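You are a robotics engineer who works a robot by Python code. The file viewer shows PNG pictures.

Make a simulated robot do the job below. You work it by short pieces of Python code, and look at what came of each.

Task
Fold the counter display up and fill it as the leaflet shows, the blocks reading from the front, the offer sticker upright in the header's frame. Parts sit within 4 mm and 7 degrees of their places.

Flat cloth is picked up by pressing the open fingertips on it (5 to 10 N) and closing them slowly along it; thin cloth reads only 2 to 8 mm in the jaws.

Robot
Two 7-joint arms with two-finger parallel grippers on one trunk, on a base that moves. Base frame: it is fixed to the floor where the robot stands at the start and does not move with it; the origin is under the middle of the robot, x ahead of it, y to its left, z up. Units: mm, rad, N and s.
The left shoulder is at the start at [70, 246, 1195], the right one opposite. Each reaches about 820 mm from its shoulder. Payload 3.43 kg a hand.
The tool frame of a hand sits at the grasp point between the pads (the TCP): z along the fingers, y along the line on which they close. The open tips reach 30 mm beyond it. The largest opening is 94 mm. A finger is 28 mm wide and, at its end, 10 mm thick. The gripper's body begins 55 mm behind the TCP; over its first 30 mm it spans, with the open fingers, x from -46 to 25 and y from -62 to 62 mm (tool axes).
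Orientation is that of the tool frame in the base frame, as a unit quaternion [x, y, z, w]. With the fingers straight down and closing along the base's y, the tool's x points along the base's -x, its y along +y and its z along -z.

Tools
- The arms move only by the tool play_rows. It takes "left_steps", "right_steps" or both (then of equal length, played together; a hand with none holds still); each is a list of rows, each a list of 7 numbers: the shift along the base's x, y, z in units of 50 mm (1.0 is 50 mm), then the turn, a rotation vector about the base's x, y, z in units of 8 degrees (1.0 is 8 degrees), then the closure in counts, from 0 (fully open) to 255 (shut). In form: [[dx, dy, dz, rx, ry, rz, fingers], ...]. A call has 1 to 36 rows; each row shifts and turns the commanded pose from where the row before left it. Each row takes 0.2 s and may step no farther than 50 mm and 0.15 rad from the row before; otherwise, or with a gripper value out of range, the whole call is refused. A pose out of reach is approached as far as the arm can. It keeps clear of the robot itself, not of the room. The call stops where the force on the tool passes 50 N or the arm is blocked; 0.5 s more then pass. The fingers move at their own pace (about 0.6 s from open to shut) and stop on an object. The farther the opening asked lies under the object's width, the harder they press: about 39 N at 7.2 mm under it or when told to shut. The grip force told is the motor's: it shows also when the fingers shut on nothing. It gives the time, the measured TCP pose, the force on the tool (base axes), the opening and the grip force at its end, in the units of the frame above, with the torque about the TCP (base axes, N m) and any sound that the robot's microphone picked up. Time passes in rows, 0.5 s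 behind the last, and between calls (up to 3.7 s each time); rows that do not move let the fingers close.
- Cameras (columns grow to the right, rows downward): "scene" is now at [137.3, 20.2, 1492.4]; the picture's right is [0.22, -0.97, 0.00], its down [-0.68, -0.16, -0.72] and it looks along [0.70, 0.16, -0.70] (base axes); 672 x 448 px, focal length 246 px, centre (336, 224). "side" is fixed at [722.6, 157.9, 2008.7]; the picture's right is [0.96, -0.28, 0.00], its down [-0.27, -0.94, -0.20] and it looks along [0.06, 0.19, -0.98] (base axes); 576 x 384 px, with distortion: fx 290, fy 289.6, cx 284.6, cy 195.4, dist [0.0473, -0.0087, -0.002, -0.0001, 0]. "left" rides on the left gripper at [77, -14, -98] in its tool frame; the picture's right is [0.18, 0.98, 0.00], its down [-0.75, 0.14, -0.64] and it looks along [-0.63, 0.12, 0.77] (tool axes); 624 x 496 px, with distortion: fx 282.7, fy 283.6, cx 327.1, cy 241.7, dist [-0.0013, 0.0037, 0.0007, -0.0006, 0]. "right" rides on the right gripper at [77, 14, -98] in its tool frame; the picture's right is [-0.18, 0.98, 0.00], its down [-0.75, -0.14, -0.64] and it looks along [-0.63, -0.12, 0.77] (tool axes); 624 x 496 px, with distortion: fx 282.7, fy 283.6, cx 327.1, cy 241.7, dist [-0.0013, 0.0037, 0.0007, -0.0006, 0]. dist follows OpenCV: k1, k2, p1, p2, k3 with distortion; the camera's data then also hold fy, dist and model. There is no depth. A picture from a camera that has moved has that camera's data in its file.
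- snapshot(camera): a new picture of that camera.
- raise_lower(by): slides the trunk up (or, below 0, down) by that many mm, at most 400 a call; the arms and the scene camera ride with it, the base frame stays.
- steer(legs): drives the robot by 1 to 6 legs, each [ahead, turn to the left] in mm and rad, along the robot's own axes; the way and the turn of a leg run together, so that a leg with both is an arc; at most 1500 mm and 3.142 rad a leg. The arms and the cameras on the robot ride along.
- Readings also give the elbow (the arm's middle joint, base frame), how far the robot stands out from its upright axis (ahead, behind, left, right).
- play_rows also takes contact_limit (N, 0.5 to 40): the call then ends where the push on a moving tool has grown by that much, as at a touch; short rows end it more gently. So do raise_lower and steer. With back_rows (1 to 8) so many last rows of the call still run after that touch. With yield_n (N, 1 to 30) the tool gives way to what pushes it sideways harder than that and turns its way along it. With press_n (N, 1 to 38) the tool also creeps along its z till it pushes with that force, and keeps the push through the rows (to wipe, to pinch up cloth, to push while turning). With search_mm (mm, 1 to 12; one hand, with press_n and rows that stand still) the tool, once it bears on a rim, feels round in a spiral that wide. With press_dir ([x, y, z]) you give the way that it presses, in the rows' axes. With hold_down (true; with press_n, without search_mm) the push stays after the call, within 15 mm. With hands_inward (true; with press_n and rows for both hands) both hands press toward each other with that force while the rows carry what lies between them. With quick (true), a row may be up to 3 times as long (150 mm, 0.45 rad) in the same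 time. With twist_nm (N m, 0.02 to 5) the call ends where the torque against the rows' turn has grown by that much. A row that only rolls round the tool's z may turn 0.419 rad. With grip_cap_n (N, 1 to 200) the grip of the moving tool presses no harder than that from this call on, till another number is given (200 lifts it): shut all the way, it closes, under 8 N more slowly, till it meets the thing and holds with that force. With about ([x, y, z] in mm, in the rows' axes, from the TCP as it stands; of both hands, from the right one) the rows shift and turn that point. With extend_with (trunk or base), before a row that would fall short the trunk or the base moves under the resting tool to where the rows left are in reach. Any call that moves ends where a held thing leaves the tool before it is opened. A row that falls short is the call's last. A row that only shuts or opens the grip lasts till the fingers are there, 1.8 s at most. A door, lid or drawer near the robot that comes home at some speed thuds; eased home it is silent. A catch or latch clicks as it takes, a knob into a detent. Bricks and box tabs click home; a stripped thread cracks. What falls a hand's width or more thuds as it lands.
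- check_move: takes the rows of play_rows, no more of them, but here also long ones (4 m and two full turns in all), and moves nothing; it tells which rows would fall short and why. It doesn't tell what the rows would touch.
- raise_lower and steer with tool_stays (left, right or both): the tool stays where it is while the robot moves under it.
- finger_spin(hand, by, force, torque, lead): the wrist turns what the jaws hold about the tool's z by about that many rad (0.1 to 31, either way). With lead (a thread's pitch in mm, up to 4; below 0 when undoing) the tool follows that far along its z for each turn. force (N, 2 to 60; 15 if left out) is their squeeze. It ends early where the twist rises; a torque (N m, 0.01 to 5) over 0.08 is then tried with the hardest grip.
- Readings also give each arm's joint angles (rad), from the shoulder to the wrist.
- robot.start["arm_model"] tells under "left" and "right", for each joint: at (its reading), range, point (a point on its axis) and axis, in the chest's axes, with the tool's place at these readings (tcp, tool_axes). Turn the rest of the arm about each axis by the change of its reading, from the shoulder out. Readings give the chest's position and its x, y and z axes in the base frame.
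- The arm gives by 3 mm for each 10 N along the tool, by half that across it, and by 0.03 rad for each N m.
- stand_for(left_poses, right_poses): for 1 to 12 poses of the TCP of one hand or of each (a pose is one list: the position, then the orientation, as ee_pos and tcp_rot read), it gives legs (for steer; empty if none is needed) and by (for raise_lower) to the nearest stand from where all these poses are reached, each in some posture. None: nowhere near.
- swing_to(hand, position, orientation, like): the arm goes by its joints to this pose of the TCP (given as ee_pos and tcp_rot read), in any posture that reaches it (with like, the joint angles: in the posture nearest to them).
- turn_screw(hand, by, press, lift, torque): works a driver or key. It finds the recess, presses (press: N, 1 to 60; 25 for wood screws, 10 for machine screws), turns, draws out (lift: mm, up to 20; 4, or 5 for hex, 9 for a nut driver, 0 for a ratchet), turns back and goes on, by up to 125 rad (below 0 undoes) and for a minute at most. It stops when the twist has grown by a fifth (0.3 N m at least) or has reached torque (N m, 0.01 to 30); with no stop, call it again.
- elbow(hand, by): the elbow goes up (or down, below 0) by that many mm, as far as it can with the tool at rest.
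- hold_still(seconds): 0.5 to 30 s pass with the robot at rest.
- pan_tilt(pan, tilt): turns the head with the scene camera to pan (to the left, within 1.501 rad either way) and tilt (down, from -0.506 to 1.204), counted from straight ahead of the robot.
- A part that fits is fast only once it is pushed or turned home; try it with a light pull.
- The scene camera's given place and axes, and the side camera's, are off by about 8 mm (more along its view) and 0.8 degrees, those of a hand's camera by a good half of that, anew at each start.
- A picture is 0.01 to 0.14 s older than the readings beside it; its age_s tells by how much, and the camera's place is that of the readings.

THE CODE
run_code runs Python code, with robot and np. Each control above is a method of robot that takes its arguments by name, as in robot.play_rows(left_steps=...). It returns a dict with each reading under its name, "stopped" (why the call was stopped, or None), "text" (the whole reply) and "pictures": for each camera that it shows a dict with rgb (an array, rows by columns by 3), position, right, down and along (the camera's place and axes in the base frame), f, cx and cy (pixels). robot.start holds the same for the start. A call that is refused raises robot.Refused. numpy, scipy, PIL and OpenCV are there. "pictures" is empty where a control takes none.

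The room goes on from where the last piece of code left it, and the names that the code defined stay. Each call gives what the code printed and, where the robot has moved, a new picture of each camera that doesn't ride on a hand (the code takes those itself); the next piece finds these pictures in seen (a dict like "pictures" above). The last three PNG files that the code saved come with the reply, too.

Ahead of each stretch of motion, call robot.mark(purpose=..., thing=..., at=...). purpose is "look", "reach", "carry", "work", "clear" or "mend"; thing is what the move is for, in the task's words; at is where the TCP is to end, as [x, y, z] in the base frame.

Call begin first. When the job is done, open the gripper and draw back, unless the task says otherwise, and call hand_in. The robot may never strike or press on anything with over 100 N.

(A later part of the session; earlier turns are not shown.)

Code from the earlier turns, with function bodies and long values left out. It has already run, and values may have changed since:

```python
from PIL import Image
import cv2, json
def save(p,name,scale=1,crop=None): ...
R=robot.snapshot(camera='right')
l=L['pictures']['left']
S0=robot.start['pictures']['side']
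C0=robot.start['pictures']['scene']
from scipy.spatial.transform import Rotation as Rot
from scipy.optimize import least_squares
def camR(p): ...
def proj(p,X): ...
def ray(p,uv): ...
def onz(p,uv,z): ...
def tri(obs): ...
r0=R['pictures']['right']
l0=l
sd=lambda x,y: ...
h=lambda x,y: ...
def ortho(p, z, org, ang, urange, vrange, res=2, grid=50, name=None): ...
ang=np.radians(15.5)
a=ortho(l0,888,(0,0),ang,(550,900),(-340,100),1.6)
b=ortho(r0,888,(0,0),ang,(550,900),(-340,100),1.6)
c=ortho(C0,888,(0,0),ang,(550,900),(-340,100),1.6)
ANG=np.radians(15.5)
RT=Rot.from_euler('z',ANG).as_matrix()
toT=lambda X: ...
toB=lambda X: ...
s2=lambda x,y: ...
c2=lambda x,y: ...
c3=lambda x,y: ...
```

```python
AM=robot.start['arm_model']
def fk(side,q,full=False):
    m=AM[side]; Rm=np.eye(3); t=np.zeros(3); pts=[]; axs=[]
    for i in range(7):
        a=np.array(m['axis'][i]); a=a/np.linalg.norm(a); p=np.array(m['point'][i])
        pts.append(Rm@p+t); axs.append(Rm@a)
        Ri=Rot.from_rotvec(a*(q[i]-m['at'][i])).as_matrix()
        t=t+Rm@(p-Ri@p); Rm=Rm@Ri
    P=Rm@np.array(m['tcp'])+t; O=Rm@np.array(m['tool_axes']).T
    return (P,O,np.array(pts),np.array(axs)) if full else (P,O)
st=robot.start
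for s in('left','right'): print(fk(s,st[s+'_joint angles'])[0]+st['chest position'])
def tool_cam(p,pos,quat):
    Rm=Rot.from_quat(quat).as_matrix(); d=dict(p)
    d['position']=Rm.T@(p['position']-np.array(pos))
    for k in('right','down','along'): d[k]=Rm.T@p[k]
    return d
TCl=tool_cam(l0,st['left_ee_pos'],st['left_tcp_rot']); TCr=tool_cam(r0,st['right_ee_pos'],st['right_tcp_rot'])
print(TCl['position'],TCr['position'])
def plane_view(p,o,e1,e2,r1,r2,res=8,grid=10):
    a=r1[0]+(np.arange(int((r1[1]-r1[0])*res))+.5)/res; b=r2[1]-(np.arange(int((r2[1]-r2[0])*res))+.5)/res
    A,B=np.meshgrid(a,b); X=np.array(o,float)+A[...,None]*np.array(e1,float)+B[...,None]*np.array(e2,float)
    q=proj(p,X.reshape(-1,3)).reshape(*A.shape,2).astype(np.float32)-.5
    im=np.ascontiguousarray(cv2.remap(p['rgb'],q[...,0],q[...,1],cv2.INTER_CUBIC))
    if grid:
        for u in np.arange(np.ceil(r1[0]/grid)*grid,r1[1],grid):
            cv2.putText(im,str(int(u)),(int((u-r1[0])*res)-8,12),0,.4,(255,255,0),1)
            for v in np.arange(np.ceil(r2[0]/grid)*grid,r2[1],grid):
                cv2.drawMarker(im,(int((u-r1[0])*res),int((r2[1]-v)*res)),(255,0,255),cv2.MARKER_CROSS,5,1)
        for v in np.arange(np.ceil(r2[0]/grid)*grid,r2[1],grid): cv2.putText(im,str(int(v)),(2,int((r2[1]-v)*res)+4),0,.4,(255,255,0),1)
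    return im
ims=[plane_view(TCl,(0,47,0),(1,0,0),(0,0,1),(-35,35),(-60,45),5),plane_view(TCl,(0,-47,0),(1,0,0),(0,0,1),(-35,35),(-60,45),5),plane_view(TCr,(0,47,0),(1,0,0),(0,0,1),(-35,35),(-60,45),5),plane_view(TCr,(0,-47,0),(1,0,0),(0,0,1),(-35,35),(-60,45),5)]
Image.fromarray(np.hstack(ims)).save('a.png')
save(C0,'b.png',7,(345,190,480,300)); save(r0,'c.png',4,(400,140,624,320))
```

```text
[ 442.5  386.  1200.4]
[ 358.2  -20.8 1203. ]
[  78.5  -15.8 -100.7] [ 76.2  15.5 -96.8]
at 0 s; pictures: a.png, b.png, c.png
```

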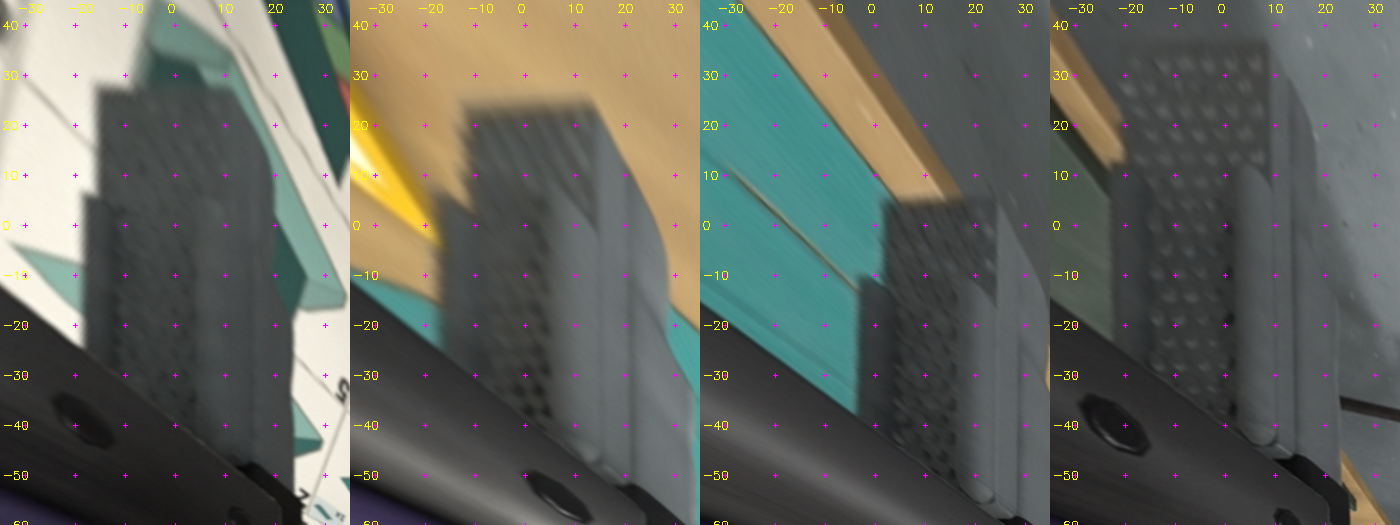

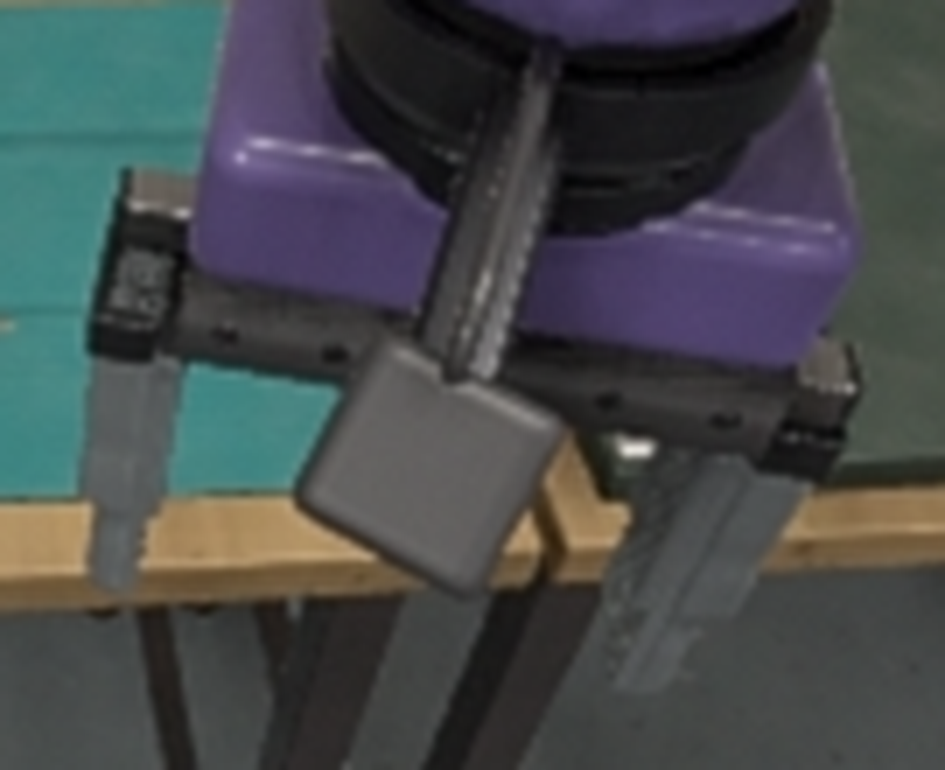

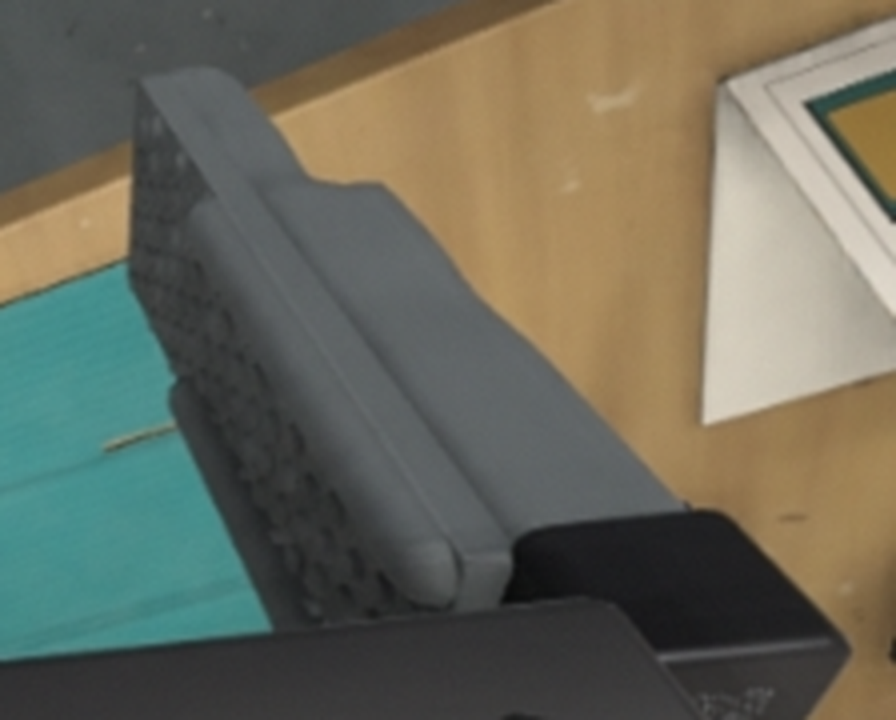

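```python
from scipy.spatial.transform import Slerp
ZT=888.
def nrm(v): v=np.array(v,float); return v/np.linalg.norm(v)
def ori(z,x=None,y=None):
    z=nrm(z)
    if x is not None:
        x=np.array(x,float); x=nrm(x-z*(x@z)); y=np.cross(z,x)
    else:
        y=np.array(y,float); y=nrm(y-z*(y@z)); x=np.cross(y,z)
    return np.c_[x,y,z]
def dirv(yaw,down):
    a,b=np.radians([yaw,down]); return np.array([np.cos(a)*np.cos(b),np.sin(a)*np.cos(b),-np.sin(b)])
DOWN=ori((0,0,-1),x=(-1,0,0))
def tip(p,O,off=(0,0,30)): return np.array(p,float)-O@np.array(off,float)   # TCP for a tool point at p
def poseB(p,O): return list(toB(p))+list(Rot.from_matrix(RT@O).as_quat())
OL=ori(dirv(-30,0),x=(0,-1,0))
OR=ori(dirv(90,40),x=(0,0,1))
lp=[poseB(tip((535,70,875),OL),OL),poseB(tip((520,-50,890),OL),OL)]
rp=[poseB(tip((670,-128,890),DOWN),DOWN),poseB(tip((580,-90,890),DOWN),DOWN),poseB(tip((700,-195,910),OR),OR),poseB(tip((600,-195,990),OR),OR),poseB(tip((610,-90,1100),DOWN),DOWN)]
print(robot.stand_for(left_poses=lp,right_poses=rp))
def ik(side,P,O,q0,w=0.02,qref=None):
    rg=np.array(AM[side]['range']); qref=np.array(q0 if qref is None else qref)
    def f(q):
        p,o=fk(side,q); return np.r_[(p-P)/100,Rot.from_matrix(o@O.T).as_rotvec()*2,w*(q-qref)]
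    r=least_squares(f,np.clip(q0,rg[:,0]+1e-3,rg[:,1]-1e-3),bounds=(rg[:,0],rg[:,1])); p,o=fk(side,r.x)
    return r.x,np.linalg.norm(p-P),np.degrees(Rot.from_matrix(o@O.T).magnitude())
def ikpath(side,poses,q0,chest,yaw=0):
    Rc=Rot.from_euler('z',yaw).as_matrix(); q=np.array(q0); p0,o0=fk(side,q)
    for P,O in poses:
        P=Rc.T@(np.array(P)-chest); O=Rc.T@O
        sl=Slerp([0,1],Rot.from_matrix([o0,O]))
        for t in np.linspace(0,1,7)[1:]: q,e,a=ik(side,p0+(P-p0)*t,sl(t).as_matrix(),q)
        p0,o0=P,O; pts=fk(side,q,True)[2]
        print(side,np.round(q,2).tolist(),'err',round(e,1),round(a,1),'elbow',Rc@pts[3]+chest,'wrist',Rc@pts[5]+chest)
    return q
ch=np.array([119,-16,1195.])
ikpath('left',[(tip((535,70,875),OL),OL),(tip((520,-50,890),OL),OL)],st['left_joint angles'],ch)
OL2=ori(dirv(-30,0),x=(0,1,0))
ikpath('left',[(tip((535,70,875),OL2),OL2),(tip((520,-50,890),OL2),OL2)],st['left_joint angles'],ch)
OR2=ori(dirv(90,40),x=(-1,0,0));OF=ori(dirv(0,45),x=(-1,0,0))
for o in(OR,OR2): ikpath('right',[(tip((670,-128,890),DOWN),DOWN),(tip((580,-90,890),DOWN),DOWN),(tip((700,-195,910),o),o),(tip((600,-195,990),o),o),(tip((610,-90,1100),DOWN),DOWN),(tip((595,-120,915),OF),OF)],st['right_joint angles'],ch)
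```

```text
{'stopped': None, 'text': 'legs: [[0.0, 0.321], [237.2, 0.0], [0.0, -0.321]]\nby: 0.0', 'legs': [[0.0, 0.321], [237.2, 0.0], [0.0, -0.321]], 'by': 0.0, 'pictures': {}}
left [-0.42, 0.66, 2.57, 2.22, 2.13, -0.33, 3.0] err 16.4 8.5 elbow [115.  395.9 967.6] wrist [351.4 164.4 910.4]
left [-0.54, 0.16, 2.52, 2.08, 1.57, -0.1, 3.0] err 2.8 2.0 elbow [ 62.  257.9 934.6] wrist [331.4  60.6 898.9]
left [-0.43, 0.67, 2.57, 2.21, -1.35, 0.35, 3.0] err 11.8 7.2 elbow [112.1 397.8 970. ] wrist [346.8 166.5 905.5]
left [0.08, 0.61, 1.92, 2.06, -1.59, 0.86, 3.0] err 0.8 0.5 elbow [219.  372.2 942.9] wrist [329.1  59.  892.2]
right [1.7, 0.46, 1.14, 1.45, 1.33, 1.45, -2.62] err 0.0 0.0 elbow [ 459.8 -366.1 1219.1] wrist [ 670. -128. 1110.]
right [1.74, 0.5, 1.15, 1.8, 1.23, 1.43, -2.3] err 0.0 0.0 elbow [ 453.9 -378.3 1227.1] wrist [ 580.  -90. 1110.]
right [1.33, 0.86, 1.52, 1.26, 2.05, 1.28, -1.88] err 0.0 0.0 elbow [ 392.8 -463.5 1142.9] wrist [ 700.  -363.6 1051.4]
right [1.44, 1.24, 1.54, 1.83, 1.99, 1.21, -1.6] err 0.0 0.0 elbow [ 310.2 -526.5 1178.3] wrist [ 600.  -363.6 1131.4]
right [2.06, 0.49, 1.33, 1.63, 1.4, 1.88, -2.66] err 0.0 0.0 elbow [ 429.8 -373.3 1315.1] wrist [ 610.  -90. 1320.]
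right [1.77, 0.64, 0.96, 2.29, 0.09, 1.54, -1.63] err 0.0 0.0 elbow [ 433.5 -417.  1227.1] wrist [ 439.5 -120.  1070.6]
right [1.7, 0.46, 1.14, 1.45, 1.33, 1.45, -2.62] err 0.0 0.0 elbow [ 459.8 -366.1 1219.1] wrist [ 670. -128. 1110.]
right [1.74, 0.5, 1.15, 1.8, 1.23, 1.43, -2.3] err 0.0 0.0 elbow [ 453.9 -378.3 1227.1] wrist [ 580.  -90. 1110.]
right [1.0, 0.92, 2.0, 1.5, 1.57, 1.24, -3.0] err 17.4 11.3 elbow [ 361.9 -476.2 1099.7] wrist [ 665.9 -337.  1069.8]
right [0.73, 1.14, 2.39, 1.88, 1.57, 1.42, -3.0] err 5.4 3.2 elbow [ 298.6 -516.5 1104.8] wrist [ 591.6 -355.7 1136.5]
right [1.7, 0.5, 1.76, 1.63, 0.88, 2.28, -2.81] err 0.0 0.0 elbow [ 454.  -375.3 1236.1] wrist [ 610.   -90.1 1320. ]
right [1.23, 0.8, 1.45, 2.29, -0.18, 1.76, -2.07] err 0.0 0.0 elbow [ 398.  -449.8 1118.2] wrist [ 439.5 -120.  1070.6]
at 0 s; pictures: scene, side
```

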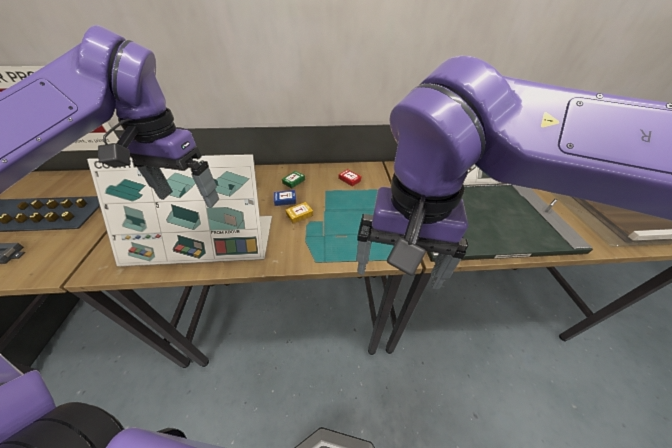

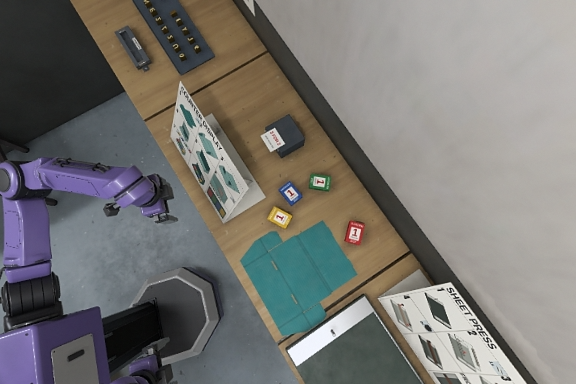

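```python
rng=np.random.default_rng(0)
def iksols(side,P,O,chest,yaw=0,n=40,show=True):
    Rc=Rot.from_euler('z',yaw).as_matrix(); rg=np.array(AM[side]['range']); out=[]
    P=Rc.T@(np.array(P)-chest); O=Rc.T@O
    for i in range(n):
        q0=rng.uniform(rg[:,0],rg[:,1]); q,e,a=ik(side,P,O,q0,0.003,rg.mean(1))
        if e<1 and a<1 and all(np.abs(q-o).max()>0.3 for o in out): out.append(q)
    if show:
        for q in out:
            pts=fk(side,q,True)[2]; print('  ',np.round(q,2).tolist(),'margin',np.minimum(q-rg[:,0],rg[:,1]-q).min().round(2),'elbow',Rc@pts[3]+chest)
    return out
for zc in(1195,1120):
  for nm,o in(('camR',OL),('camL',OL2)):
    for p in((535,70,875),(520,-50,890)):
        print(zc,nm,p); iksols('left',tip(p,o),o,np.array([119,-16,zc]),n=20)
```

```text
1195 camR (535, 70, 875)
   [1.64, -0.4, -0.02, 2.12, -2.02, -2.83, -0.33] margin 0.0 elbow [ 457.1  117.4 1185.1]
   [1.01, 0.93, 0.96, 2.12, -1.67, 1.4, 0.23] margin 0.4 elbow [ 344.   447.1 1078.5]
   [0.87, 0.98, 1.12, 2.12, 2.19, -1.3, -2.17] margin 0.4 elbow [ 321.5  455.  1066.4]
   [2.8, 2.36, -0.69, 2.12, -1.94, 0.5, 0.47] margin 0.17 elbow [137.1 421.5 982. ]
   [-0.44, 0.69, 2.57, 2.12, 1.26, -0.38, -2.35] margin 0.0 elbow [111.4 401.1 972.7]
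1195 camR (520, -50, 890)
   [0.72, 0.62, 1.28, 2.05, 2.41, -1.39, -2.46] margin 0.45 elbow [ 349.3  376.3 1001.1]
   [0.82, 0.6, 1.18, 2.05, -1.51, 1.47, -0.1] margin 0.46 elbow [ 368.4  369.8 1013.4]
   [1.69, -0.4, 0.35, 2.05, -2.27, -2.46, -0.95] margin 0.0 elbow [ 452.9  107.6 1198.6]
   [-0.58, 0.09, 2.57, 2.05, 0.19, -0.08, -1.97] margin 0.0 elbow [ 50.2 239.8 939.4]
1195 camL (535, 70, 875)
   [0.6, 1.02, 1.41, 2.12, 2.06, -1.14, 0.88] margin 0.4 elbow [ 284.7  461.9 1047.5]
   [1.6, 0.1, 0.19, 2.12, -2.86, -2.41, 2.02] margin 0.0 elbow [ 478.4  252.3 1174.4]
   [0.96, 0.95, 1.02, 2.12, -1.67, 1.36, -2.91] margin 0.09 elbow [ 335.2  450.5 1073.7]
   [2.63, 2.55, -0.48, 2.12, -2.3, 0.28, -2.34] margin 0.01 elbow [ 89.8 379.3 965.6]
1195 camL (520, -50, 890)
   [0.27, 0.65, 1.73, 2.05, 2.11, -1.02, 0.43] margin 0.46 elbow [260.8 381.8 957.3]
   [0.21, 0.64, 1.79, 2.06, -1.57, 0.98, 3.0] margin 0.0 elbow [247.8 379.2 952.2]
   [-0.48, 0.23, 2.47, 2.05, -1.94, 0.21, -3.0] margin 0.0 elbow [ 76.9 277.5 930.6]
   [1.69, -0.4, 0.35, 2.05, -1.04, 2.46, -2.85] margin 0.0 elbow [ 452.9  107.6 1198.7]
1120 camR (535, 70, 875)
   [1.14, 1.07, 0.98, 2.36, -1.51, 1.3, 0.13] margin 0.15 elbow [ 328.   472.6 1038.9]
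   [1.16, 1.07, 0.96, 2.36, 2.36, -1.31, -2.27] margin 0.15 elbow [ 330.3  471.8 1040.5]
   [1.94, -0.4, 0.08, 2.36, -2.08, -2.75, -0.37] margin 0.0 elbow [ 447.4  114.6 1187.9]
   [2.56, 2.57, -0.38, 2.36, -1.24, 0.15, -0.19] margin 0.0 elbow [ 74.6 378.6 897.3]
1120 camR (520, -50, 890)
   [0.89, 0.66, 1.27, 2.27, -1.36, 1.48, -0.28] margin 0.24 elbow [375.3 385.3 959.2]
   [2.0, -0.4, 0.49, 2.27, -2.2, -2.39, -0.95] margin 0.0 elbow [ 437.1  104.  1205. ]
   [0.95, 0.65, 1.22, 2.27, 2.67, -1.52, -2.52] margin 0.19 elbow [384.5 382.1 967.2]
   [-0.49, 0.22, 2.44, 2.27, 2.33, -0.29, 2.36] margin 0.13 elbow [ 74.5 275.9 856.4]
1120 camL (535, 70, 875)
   [0.85, 1.14, 1.28, 2.36, 2.26, -1.16, 0.75] margin 0.15 elbow [ 294.2  480.7 1016. ]
   [1.31, 1.0, 0.81, 2.36, -1.51, 1.41, -3.0] margin 0.0 elbow [ 351.8  462.7 1056.1]
   [1.86, 0.13, 0.21, 2.36, -2.86, -2.35, 1.97] margin 0.0 elbow [ 473.1  262.8 1174. ]
   [2.62, 2.46, -0.45, 2.36, 1.89, -0.27, 0.09] margin 0.11 elbow [ 95.  402.7 905.4]
1120 camL (520, -50, 890)
   [-0.66, -0.01, 2.55, 2.27, -2.84, -0.17, -2.14] margin 0.02 elbow [ 30.2 211.6 876.8]
   [2.0, -0.4, 0.49, 2.27, -0.86, 2.39, -2.75] margin 0.0 elbow [ 437.1  104.  1205. ]
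   [0.42, 0.7, 1.69, 2.27, 2.4, -1.14, 0.26] margin 0.24 elbow [290.  393.3 901.3]
at 0 s; pictures: none, as the robot has not moved
```

```python
robot.mark(purpose='reach',thing='counter display blank',at=[470,125,1200])
r=robot.steer(legs=[[130,0.27]]); print(r['text'])
```

```text
time_s: 2.0
left_ee_pos: [450.0, 506.5, 1200.0]
left_tcp_rot: [-0.135, 0.991, 0.0, 0.001]
left_wrist_force: [0.2, -0.6, 0.3]
left_wrist_torque: [0.05, -0.02, -0.01]
left_opening: 93.9
left_gripper_force: 0.0
left_joint angles: [2.461, 1.253, 1.093, 1.768, 0.979, 2.419, 2.721]
left_elbow: [135.9, 550.8, 1276.0]
right_ee_pos: [476.7, 90.9, 1202.9]
right_tcp_rot: [-0.134, 0.991, 0.0, 0.001]
right_wrist_force: [0.6, 0.4, -0.5]
right_wrist_torque: [0.02, 0.01, 0.01]
right_opening: 93.9
right_gripper_force: 0.1
right_joint angles: [2.25, 0.456, 1.494, 1.888, 1.583, 1.953, -2.361]
right_elbow: [492.3, -240.5, 1362.1]
trunk travel left (down, up): [-775.0, 65.0]
robot x, y, heading: [128.5, 16.7, 0.27]
stands out: [496.0, 272.0, 583.0, 407.0]
chest position: [125.8, 15.9, 1194.9]
chest axes: [[0.9642, 0.2652, 0.0008], [-0.2652, 0.9642, 0.0004], [-0.0007, -0.0005, 1.0]]
head pan, tilt: [0.225, 0.771]
at 2 s; pictures: scene, side
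```

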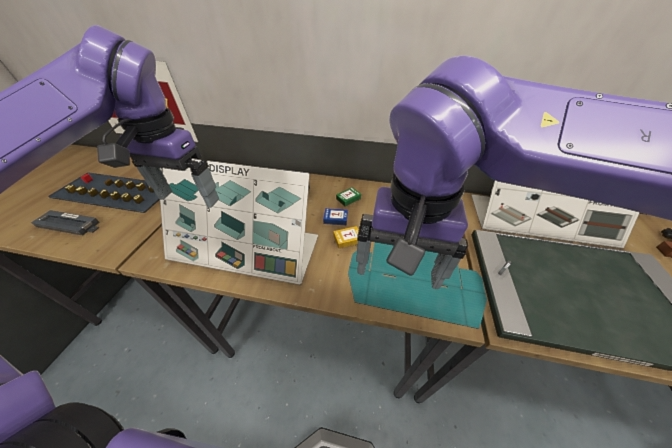

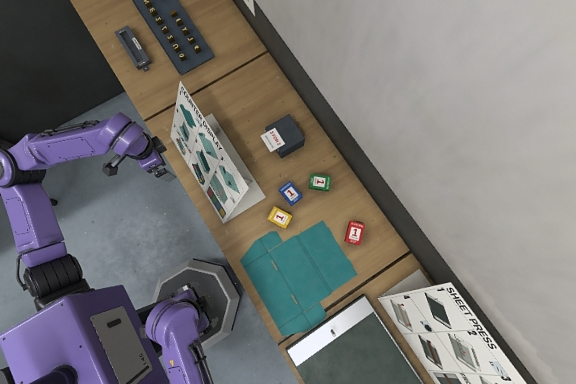

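```python
LOG=[]
last=r
def snap(*cams):
    out=[]
    for c in cams:
        p=robot.snapshot(camera=c)['pictures'][c]; p['name']=c; p['state']=last; LOG.append(p); out.append(p)
    return out if len(out)>1 else out[0]
def up(p,name,scale=2,crop=None):
    im=Image.fromarray(p['rgb'])
    if crop: im=im.crop(crop)
    im=im.rotate(180); im.resize((int(im.width*scale),int(im.height*scale)),Image.LANCZOS).save(name)
l1,r1,c1,s1=snap('left','right','scene','side')
up(l1,'a.png',3.5,(110,60,520,340)); up(r1,'b.png'); save(c1,'c.png',8,(150,155,320,290))
print(tool_cam(l1,r['left_ee_pos'],r['left_tcp_rot'])['position'],tool_cam(r1,r['right_ee_pos'],r['right_tcp_rot'])['position'])
```

```text
[ 77.3 -16.  -98.2] [ 76.9  15.3 -97.5]
at 2 s; pictures: a.png, b.png, c.png
```

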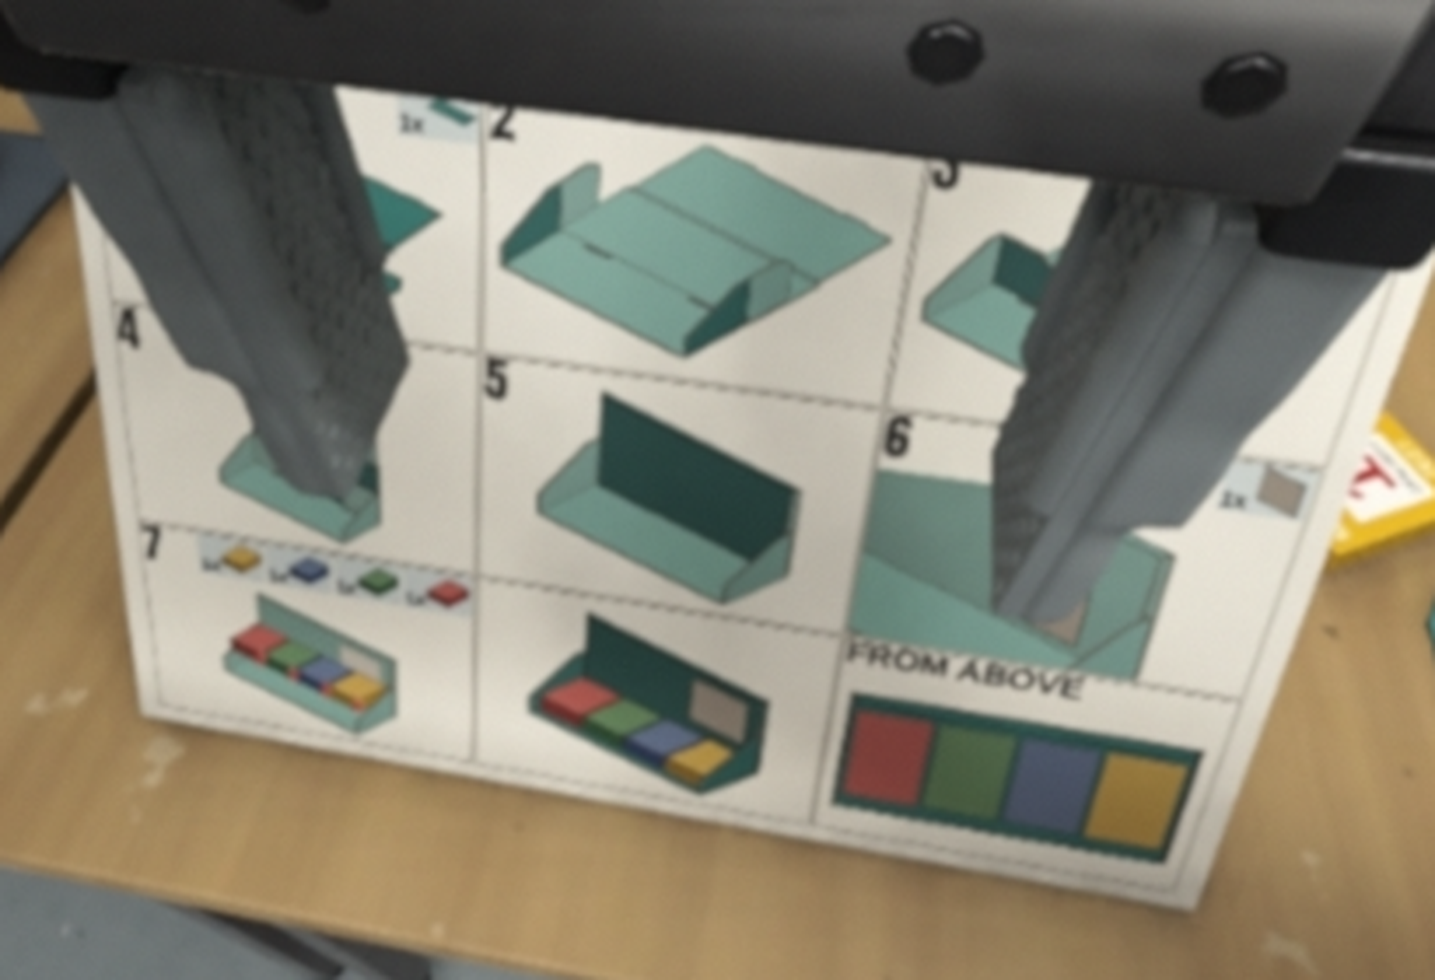

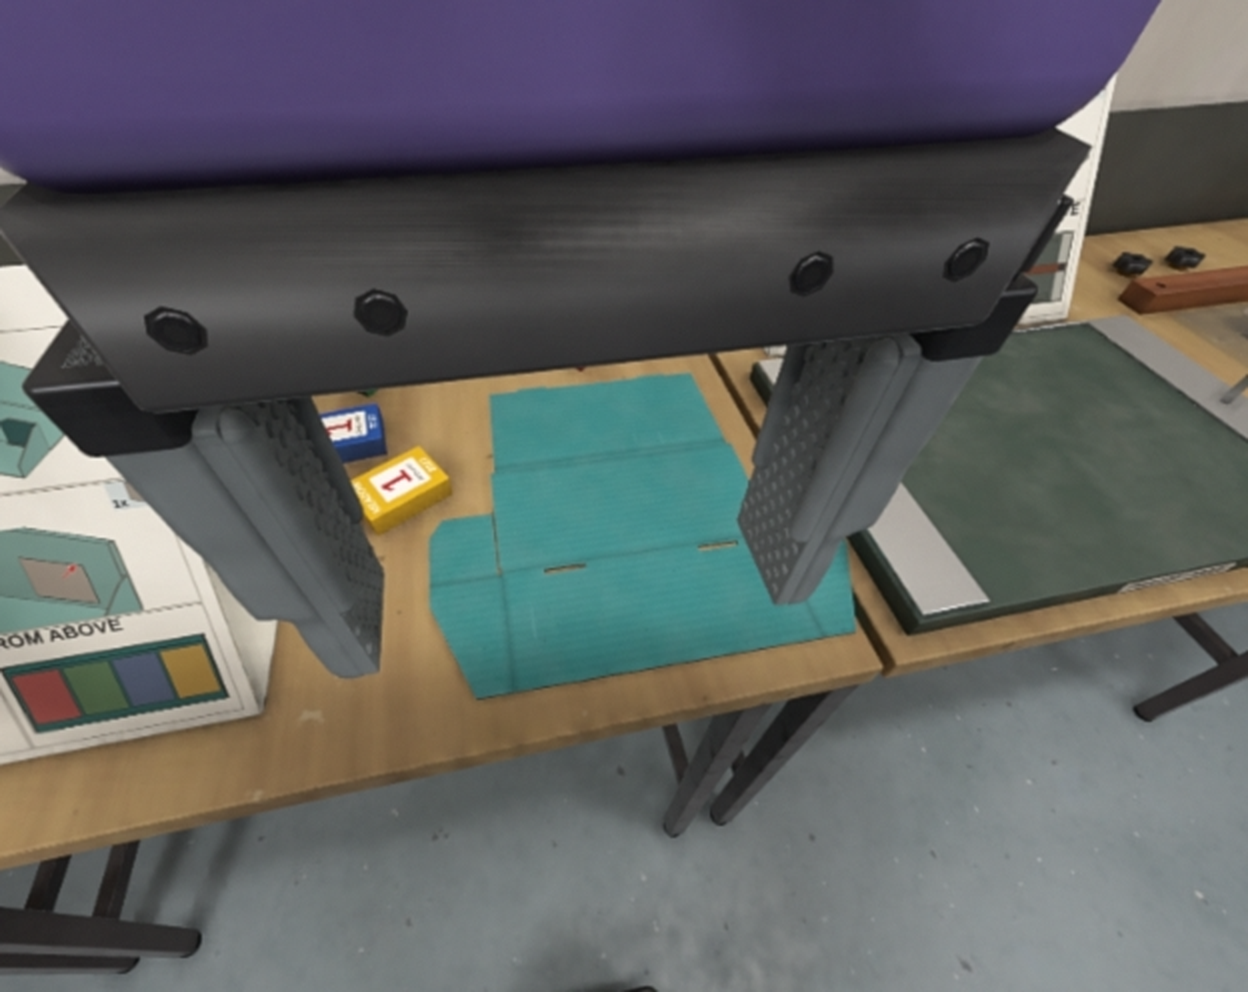

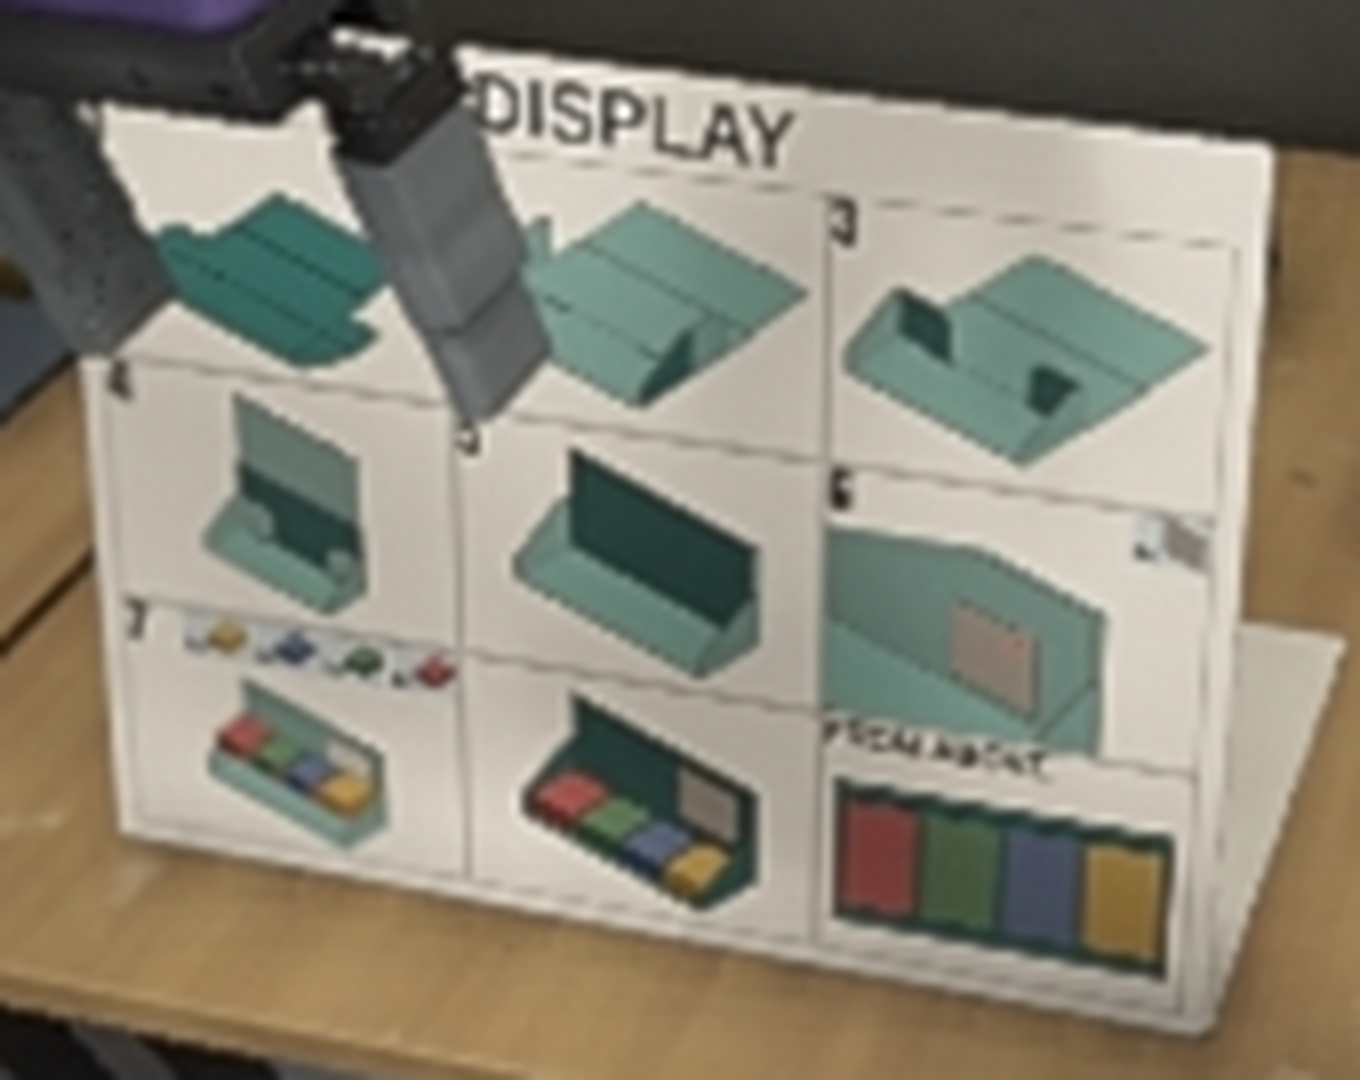

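```python
from scipy.interpolate import PchipInterpolator, CubicSpline
from scipy.spatial.transform import RotationSpline
def cur(side,r=None):
    r=r or last
    return toT(r[side+'_ee_pos']), RT.T@Rot.from_quat(r[side+'_tcp_rot']).as_matrix()
def chest(r=None):
    r=r or last; a=np.array(r['chest axes'][0]); return toT(r['chest position']), np.arctan2(a[1],a[0])-ANG
GR={'left':0,'right':0}
def cnt(mm): return float(np.clip(255*(1-mm/94),0,255))
def dense(wps,m=400):
    # wps: list of (P,O,grip) -> smooth dense path
    P=np.array([w[0] for w in wps],float); Rs=Rot.from_matrix([w[1] for w in wps]); G=np.array([w[2] for w in wps],float)
    d=[max(np.linalg.norm(P[i+1]-P[i]),(Rs[i+1]*Rs[i].inv()).magnitude()*200,1e-3) for i in range(len(P)-1)]
    s=np.r_[0,np.cumsum(d)]; t=np.linspace(0,s[-1],m)
    Q=Rs.as_quat()
    for i in range(1,len(Q)):
        if Q[i]@Q[i-1]<0: Q[i]*=-1
    return PchipInterpolator(s,P)(t),Rot.from_quat(PchipInterpolator(s,Q)(t)),np.interp(t,s,G)
def sample(wps,v=35,w=0.11,n=None,ease=True):
    P,Rs,G=dense(wps)
    c=np.maximum(np.linalg.norm(np.diff(P,axis=0),axis=1)/v,(Rs[1:]*Rs[:-1].inv()).magnitude()/w)+1e-9
    c=np.r_[0,np.cumsum(c)]
    n0=max(1,int(np.ceil(c[-1]+(1.5 if ease and c[-1]>2 else 0)))); n=max(n or 0,n0)
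    sp=np.ones(n)
    if ease and n>3: sp[0]=.45;sp[-1]=.35;sp[1]=.85;sp[-2]=.75
    k=np.interp(np.r_[0,np.cumsum(sp)]/sp.sum()*c[-1],c,np.arange(len(c)))
    idx=np.arange(len(c)); 
    Pk=np.array([np.interp(k,idx,P[:,j]) for j in range(3)]).T; Rk=Slerp(idx,Rs)(np.clip(k,0,idx[-1])); Gk=np.interp(k,idx,G)
    return [(Pk[i],Rk[i].as_matrix(),Gk[i]) for i in range(n+1)]
def torows(ps):
    rows=[]
    for a,b in zip(ps[:-1],ps[1:]):
        rows.append([*(toB(b[0]-a[0])/50),*(toB(Rot.from_matrix(b[1]@a[1].T).as_rotvec())/np.radians(8)),float(np.clip(b[2],0,255))])
    return [[float(x) for x in r_] for r_ in rows]
def full(side,wps):
    P,O=cur(side); g=GR[side]; out=[(P,O,g)]
    for w_ in wps:
        O=w_[1] if len(w_)>1 and w_[1] is not None else O; g=w_[2] if len(w_)>2 else g
        out.append((np.array(w_[0],float),O,g))
    return out
def plan(left=None,right=None,v=35,w=0.11,ease=True,n=None):
    W={s:full(s,x) for s,x in(('left',left),('right',right)) if x is not None}
    n=max([len(sample(x,v,w,None,ease))-1 for x in W.values()]+[n or 0])
    return {s:sample(x,v,w,n,ease) for s,x in W.items()}
def chk(pl): 
    t=robot.check_move(**{s+'_steps':torows(p) for s,p in pl.items()})['text']; print(len(next(iter(pl.values())))-1,'rows:',t)
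def report(r,sides=('left','right')):
    print('t',r.get('time_s'),'stopped:',r['stopped'])
    for s in sides:
        P,O=cur(s,r); print(' ',s,'TCP',P,'tip',P+O[:,2]*30,'z',np.round(O[:,2],3).tolist(),'x',np.round(O[:,0],3).tolist(),'F',toT(r[s+'_wrist_force']),'M',np.round(toT(r[s+'_wrist_torque']),2).tolist(),'open',r[s+'_opening'],'gf',r[s+'_gripper_force'],'q',np.round(r[s+'_joint angles'],2).tolist())
    known=('time_s','left_','right_','trunk tr','robot x','stands','chest','head','at ')
    for ln in r['text'].split('\n'):
        if ln and (not ln.startswith(known) or 'mean' in ln): print('  >>',ln)
def run(pl,hold=0,show=True,**kw):
    global last
    rows={s:torows(p) for s,p in pl.items()}
    for s in rows: rows[s]+=[[0,0,0,0,0,0,rows[s][-1][6]]]*hold; GR[s]=rows[s][-1][6]
    n=len(next(iter(rows.values())))
    for i in range(0,n,36):
        last=robot.play_rows(**{s+'_steps':x[i:i+36] for s,x in rows.items()},**kw)
        if last['stopped']: break
    if show: report(last)
    return last
Lready=(tip((500,95,868),OL),OL,255)
pl=plan(left=[((480,300,1080),Slerp([0,1],Rot.from_matrix([DOWN,OL]))(0.4).as_matrix(),100),Lready],right=[(tip((668,-128,915),DOWN),DOWN,0)])
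chk(pl)
ch,yw=chest(); print(ch,yw)
q0=np.array(last['left_joint angles']); q1=ik('left',Lready[0]-ch,OL,[1.01,0.93,0.96,2.12,-1.67,1.4,0.23])[0]; print(q1.round(2).tolist())
for t in np.linspace(0,1,11):
    p,o,pts,ax=fk('left',q0+(q1-q0)*t,True); print(round(t,1),p+ch,o[:,2].round(2).tolist(),o[:,0].round(2).tolist(),pts[3]+ch)
```

```text
19 rows: left hand would fall short: row 4, 5, 6, 7, 8, 9, 10, 11, 12, 13, 14, 15, 16, 17, 18, 19 (row 4: joint 7 at its end (1 is at the shoulder); short by 25.0 mm and 0.105 rad; another posture of the arm reaches the last pose; with extend_with the robot looks for a place from which the rows are in reach)
[ 125.5  -18.3 1194.9] -0.0021164341856095836
[0.96, 1.03, 0.9, 2.17, -1.83, 1.46, 0.23]
0.0 [ 567.8  367.5 1199.6] [-0.0, 0.0, -1.0] [-1.0, -0.0, 0.0] [ 278.6  494.6 1276.3]
0.1 [ 599.   404.6 1142.4] [0.04, 0.3, -0.95] [-0.96, 0.28, 0.05] [ 294.4  492.  1266.4]
0.2 [ 624.   434.1 1097.8] [0.11, 0.56, -0.82] [-0.81, 0.53, 0.25] [ 309.1  489.3 1253.5]
0.3 [ 646.   448.8 1062.3] [0.23, 0.73, -0.64] [-0.54, 0.65, 0.54] [ 321.9  486.5 1237.7]
0.4 [ 665.   443.8 1031. ] [0.4, 0.8, -0.45] [-0.19, 0.56, 0.81] [ 332.3  483.5 1219.4]
0.5 [677.1 417.6 999.2] [0.6, 0.75, -0.29] [0.12, 0.27, 0.96] [ 339.9  480.4 1198.8]
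0.6 [676.7 371.8 965.1] [0.79, 0.59, -0.17] [0.31, -0.14, 0.94] [ 344.3  477.2 1176.6]
0.7 [658.  311.2 930. ] [0.93, 0.35, -0.1] [0.29, -0.55, 0.79] [ 345.   473.9 1153.1]
0.8 [617.4 242.5 898.4] [1.0, 0.06, -0.07] [0.09, -0.84, 0.54] [ 341.9  470.5 1129.1]
0.9 [554.9 173.  875.9] [0.97, -0.23, -0.04] [-0.21, -0.94, 0.27] [ 334.8  467.  1105.1]
1.0 [474. 110. 868.] [0.87, -0.5, -0.0] [-0.5, -0.87, -0.0] [ 323.6  463.4 1081.9]
at 2 s; pictures: scene, side
```

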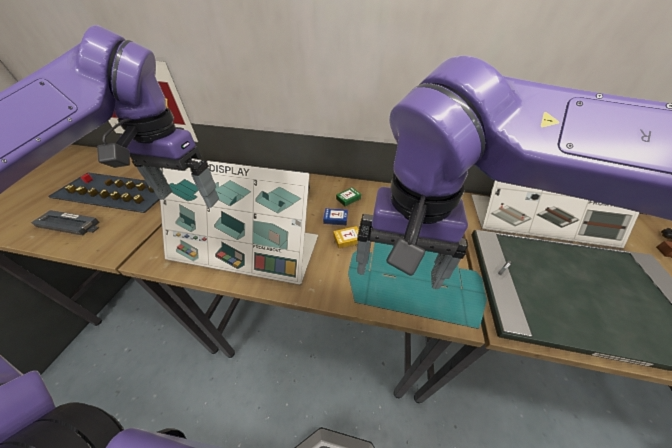

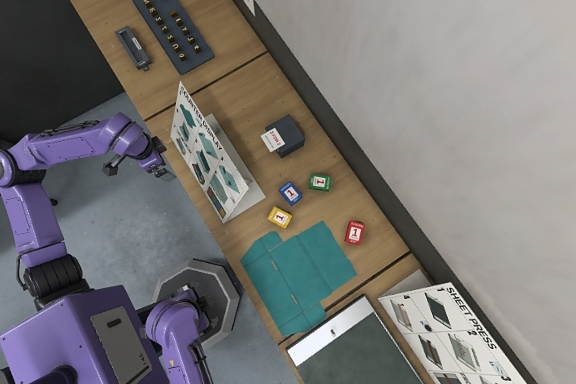

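```python
def trace(side,ps,step=3,q=None):
    ch,yw=chest(); Rc=Rot.from_euler('z',yw).as_matrix(); q=np.array(last[side+'_joint angles'] if q is None else q)
    for i,(P,O,g) in enumerate(ps):
        q,e,a=ik(side,Rc.T@(P-ch),Rc.T@O,q,0.01)
        if i%step==0 or i==len(ps)-1:
            pts=fk(side,q,True)[2]; print(i,'tip',P+30*O[:,2],'wrist',P-190*O[:,2],'elbow',Rc@pts[3]+ch,np.round(q,2).tolist(),round(e,1))
    return q
for a,b in [((0.3,0.45,-0.85),(0.85,0.3,-0.4)),((0.25,0.6,-0.75),(0.8,0.5,-0.3)),((0.4,0.3,-0.85),(0.9,0.15,-0.4))]:
    Oa=ori(a,x=(-0.8,0.1,0.0)); Ob=ori(b,x=(0,-0.6,0.8))
    pl=plan(left=[((490,340,1075),Oa,80),((490,250,950),Ob,170),Lready],right=[(tip((668,-128,915),DOWN),DOWN,0)],w=0.13)
    chk(pl); trace('left',pl['left'],4)
```

```text
Traceback (most recent call last):
  File "code12", line 12, in <module>
    chk(pl); trace('left',pl['left'],4)
    ~~~^^^^
  File "code11", line 47, in chk
    t=robot.check_move(**{s+'_steps':torows(p) for s,p in pl.items()})['text']; print(len(next(iter(pl.values())))-1,'rows:',t)
      ~~~~~~~~~~~~~~~~^^^^^^^^^^^^^^^^^^^^^^^^^^^^^^^^^^^^^^^^^^^^^^^^
Refused: the rows must be a list of 1 to 36 entries
at 2 s; pictures: none, as the robot has not moved
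```

```python
for a,b in [((0.3,0.45,-0.85),(0.85,0.3,-0.4)),((0.25,0.6,-0.75),(0.8,0.5,-0.3)),((0.4,0.3,-0.85),(0.9,0.15,-0.4))]:
    Oa=ori(a,x=(-0.8,0.1,0.0)); Ob=ori(b,x=(0.2,-0.9,-0.1))
    pl=plan(left=[((490,340,1075),Oa,80),((490,250,950),Ob,170),Lready],right=[(tip((668,-128,915),DOWN),DOWN,0)],w=0.135,v=45)
    chk(pl); trace('left',pl['left'],4)
```

```text
31 rows: left hand would fall short: row 6, 7, 8, 9, 10, 11, 12, 13, 14, 15, 16, 17, 18, 19, 20, 21, 22, 23, 24, 25, 26, 27, 28, 29, 30, 31 (row 6: joint 4 at its end (1 is at the shoulder); short by 29.0 mm and 0.122 rad; another posture of the arm reaches the last pose; with extend_with the robot looks for a place from which the rows are in reach)
0 tip [ 569.   367.8 1170. ] wrist [ 568.6  367.9 1390. ] elbow [ 279.3  494.6 1275.9] [2.46, 1.25, 1.09, 1.77, 0.98, 2.42, 2.72] 0.0
4 tip [ 515.6  362.6 1090.1] wrist [ 475.8  284.6 1292. ] elbow [ 239.9  513.9 1224.4] [2.48, 1.48, 0.98, 2.34, 0.53, 2.42, 2.83] 0.0
8 tip [ 504.1  333.8 1011.3] wrist [ 400.5  242.8 1182.7] elbow [ 269.3  501.1 1127.3] [0.57, 1.29, 2.57, 2.51, -0.3, 2.66, 3.0] 26.1
12 tip [508.  320.4 992.6] wrist [ 376.1  233.8 1145.9] elbow [ 266.7  449.8 1020.7] [0.25, 0.93, 2.57, 2.51, -1.26, 2.86, 3.0] 51.8
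16 tip [510.6 308.6 980.1] wrist [ 359.5  221.1 1113.8] elbow [219.1 317.2 919. ] [-0.01, 0.37, 2.57, 2.51, -2.1, 2.86, 3.0] 62.1
20 tip [512.8 291.4 964.4] wrist [ 345.5  203.8 1077.3] elbow [215.4 208.2 905.2] [-0.02, -0.01, 2.57, 2.51, -2.41, 2.86, 3.0] 89.6
24 tip [516.2 234.7 923. ] wrist [314.1 191.5 998.5] elbow [210.4 139.3 918. ] [-0.04, -0.25, 2.57, 2.51, -2.35, 2.86, 3.0] 121.3
28 tip [507.6 140.2 884.8] wrist [296.9 198.7 908.7] elbow [194.4 143.1 916.5] [-0.09, -0.24, 2.57, 2.51, -1.87, 2.86, 3.0] 128.5
31 tip [500.  95. 868.] wrist [309.5 205.  868. ] elbow [190.8 157.8 912.5] [-0.11, -0.19, 2.57, 2.51, -1.6, 2.86, 3.0] 134.2
35 rows: left hand would fall short: row 7, 8, 9, 10, 11, 12, 13, 14, 15, 16, 17, 18, 19, 20, 21, 22, 23, 24, 25, 26, 27, 28, 29, 30, 31, 32, 33, 34, 35 (row 7: joint 4, 7 at its end (1 is at the shoulder); short by 21.0 mm and 0.087 rad; another posture of the arm reaches the last pose; with extend_with the robot looks for a place from which the rows are in reach)
0 tip [ 569.   367.8 1170. ] wrist [ 568.6  367.9 1390. ] elbow [ 279.3  494.6 1275.9] [2.46, 1.25, 1.09, 1.77, 0.98, 2.42, 2.72] 0.0
4 tip [ 525.8  367.1 1107.5] wrist [ 501.5  281.3 1308.6] elbow [ 258.3  506.1 1252.7] [2.53, 1.36, 0.94, 2.23, 0.56, 2.47, 2.8] 0.0
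8 tip [ 501.3  344.2 1023.5] wrist [ 418.5  213.4 1179.8] elbow [ 288.7  503.6 1194.3] [1.58, 1.35, 1.51, 2.51, -0.22, 2.68, 3.0] 16.1
12 tip [ 505.7  329.5 1000.2] wrist [ 390.3  202.5 1137.8] elbow [ 264.9  480.3 1067.9] [0.32, 1.11, 2.57, 2.51, -1.04, 2.86, 3.0] 37.4
16 tip [508.3 319.2 988.1] wrist [ 373.8  190.8 1105.6] elbow [219.3 378.6 947.2] [-0.01, 0.6, 2.57, 2.51, -2.0, 2.86, 3.0] 35.3
20 tip [510.  307.6 976.8] wrist [ 363.4  175.9 1074.5] elbow [211.2 276.4 908.4] [-0.03, 0.22, 2.57, 2.51, -2.37, 2.86, 3.0] 60.8
24 tip [512.1 285.4 957.4] wrist [ 350.3  158.3 1035.5] elbow [221.6 188.6 907.7] [0.0, -0.08, 2.57, 2.51, -2.55, 2.86, 3.0] 101.5
28 tip [514.8 214.7 913.5] wrist [306.7 160.2 959.7] elbow [212.9 142.8 917.1] [-0.03, -0.24, 2.57, 2.51, -2.31, 2.86, 3.0] 125.9
32 tip [507.  133.9 882.4] wrist [294.6 189.4 896.9] elbow [196.  145.3 915.8] [-0.09, -0.23, 2.57, 2.51, -1.86, 2.86, 3.0] 130.2
35 tip [500.  95. 868.] wrist [309.5 205.  868. ] elbow [190.8 157.9 912.5] [-0.11, -0.19, 2.57, 2.51, -1.6, 2.86, 3.0] 134.2
28 rows: left hand would fall short: row 5, 6, 7, 8, 9, 10, 11, 12, 13, 14, 15, 16, 17, 18, 19, 20, 21, 22, 23, 24, 25, 26, 27, 28 (row 5: joint 4 at its end (1 is at the shoulder); short by 21.0 mm and 0.07 rad; another posture of the arm reaches the last pose; with extend_with the robot looks for a place from which the rows are in reach)
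0 tip [ 569.   367.8 1170. ] wrist [ 568.6  367.9 1390. ] elbow [ 279.3  494.6 1275.9] [2.46, 1.25, 1.09, 1.77, 0.98, 2.42, 2.72] 0.0
4 tip [ 513.   358.1 1081.4] wrist [ 448.2  299.1 1283.2] elbow [ 211.5  518.3 1189.9] [2.44, 1.64, 1.05, 2.43, 0.55, 2.28, 2.87] 0.0
8 tip [ 507.5  327.5 1008.3] wrist [ 379.2  270.2 1177.6] elbow [ 199.7  479.9 1049.8] [2.97, 2.11, 0.28, 2.51, -0.02, 2.25, 3.0] 40.0
12 tip [510.9 313.8 990.5] wrist [ 357.8  260.7 1139.3] elbow [182.8 392.8 955.6] [2.97, 2.57, 0.3, 2.51, -0.37, 2.31, 3.0] 52.8
16 tip [513.3 300.  976.6] wrist [ 342.6  246.2 1104.6] elbow [182.4 393.9 956.4] [2.97, 2.57, 0.35, 2.51, -0.75, 2.86, 3.0] 59.8
20 tip [515.8 273.4 953.4] wrist [ 326.7  226.2 1055.6] elbow [180.9 397.6 959.1] [2.97, 2.57, 0.51, 2.51, -0.51, 2.86, 3.0] 102.5
24 tip [512.  175.9 899.5] wrist [299.2 210.8 943. ] elbow [182.1 394.9 957.1] [2.97, 2.57, 0.39, 2.51, -0.25, 2.86, 3.0] 137.4
28 tip [500.  95. 868.] wrist [309.5 205.  868. ] elbow [ 48.  378.6 994.8] [2.39, 2.57, -0.29, 2.3, 1.93, -0.04, 3.0] 14.3
at 2 s; pictures: scene, side
```

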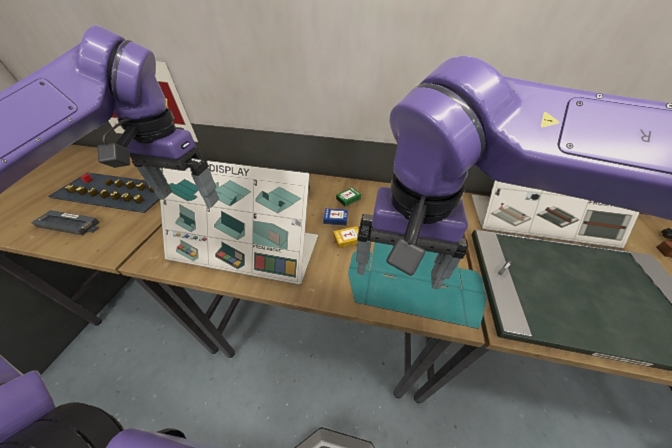

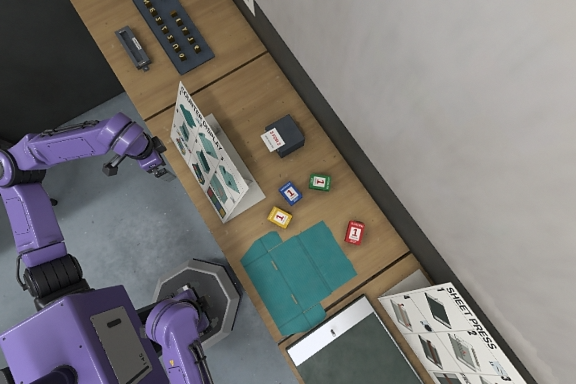

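```python
def guided(side,q1,Wc,Zd,m=9):
    # wrist-centre waypoints Wc and finger directions Zd; roll follows joint 7 linearly
    ch,yw=chest(); Rc=Rot.from_euler('z',yw).as_matrix(); q0=np.array(last[side+'_joint angles']); out=[]; q=q0.copy()
    s=np.linspace(0,1,len(Wc)); fw=CubicSpline(s,np.array(Wc,float),bc_type='natural'); fz=CubicSpline(s,np.array([nrm(z) for z in Zd]),bc_type='natural')
    for t in np.linspace(0,1,m+1)[1:]:
        z=nrm(fz(t)); P=fw(t)+190*z; ql=q0+(np.array(q1)-q0)*t
        def f(x):
            p,o=fk(side,x); return np.r_[(Rc@p+ch-P)/50,(Rc@o[:,2]-z)*4,(x[6]-ql[6])*2,0.03*(x-ql)]
        q=least_squares(f,q).x; o=Rc@fk(side,q)[1]; out.append((P,ori(z,x=o[:,0])))
    return out
P,O=cur('left')
g=guided('left',q1,[P-190*O[:,2],(470,330,1200),(365,275,1010),Lready[0]-190*OL[:,2]],[O[:,2],(0.25,0.12,-0.95),(0.75,-0.15,-0.62),OL[:,2]])
wl=[(p,o,255*(i+1)/len(g)) for i,(p,o) in enumerate(g[:-1])]+[Lready]
pl=plan(left=wl,right=[(tip((668,-128,915),DOWN),DOWN,0)],w=0.145,v=45)
chk(pl); trace('left',pl['left'],3)
for P,O,g_ in pl['left'][::3]: print('cam',P+O@np.array([85,-14,-105]))
```

```text
Traceback (most recent call last):
  File "code14", line 16, in <module>
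    chk(pl); trace('left',pl['left'],3)
    ~~~^^^^
  File "code11", line 47, in chk
    t=robot.check_move(**{s+'_steps':torows(p) for s,p in pl.items()})['text']; print(len(next(iter(pl.values())))-1,'rows:',t)
      ~~~~~~~~~~~~~~~~^^^^^^^^^^^^^^^^^^^^^^^^^^^^^^^^^^^^^^^^^^^^^^^^
Refused: the rows must be a list of 1 to 36 entries
at 2 s; pictures: none, as the robot has not moved
```

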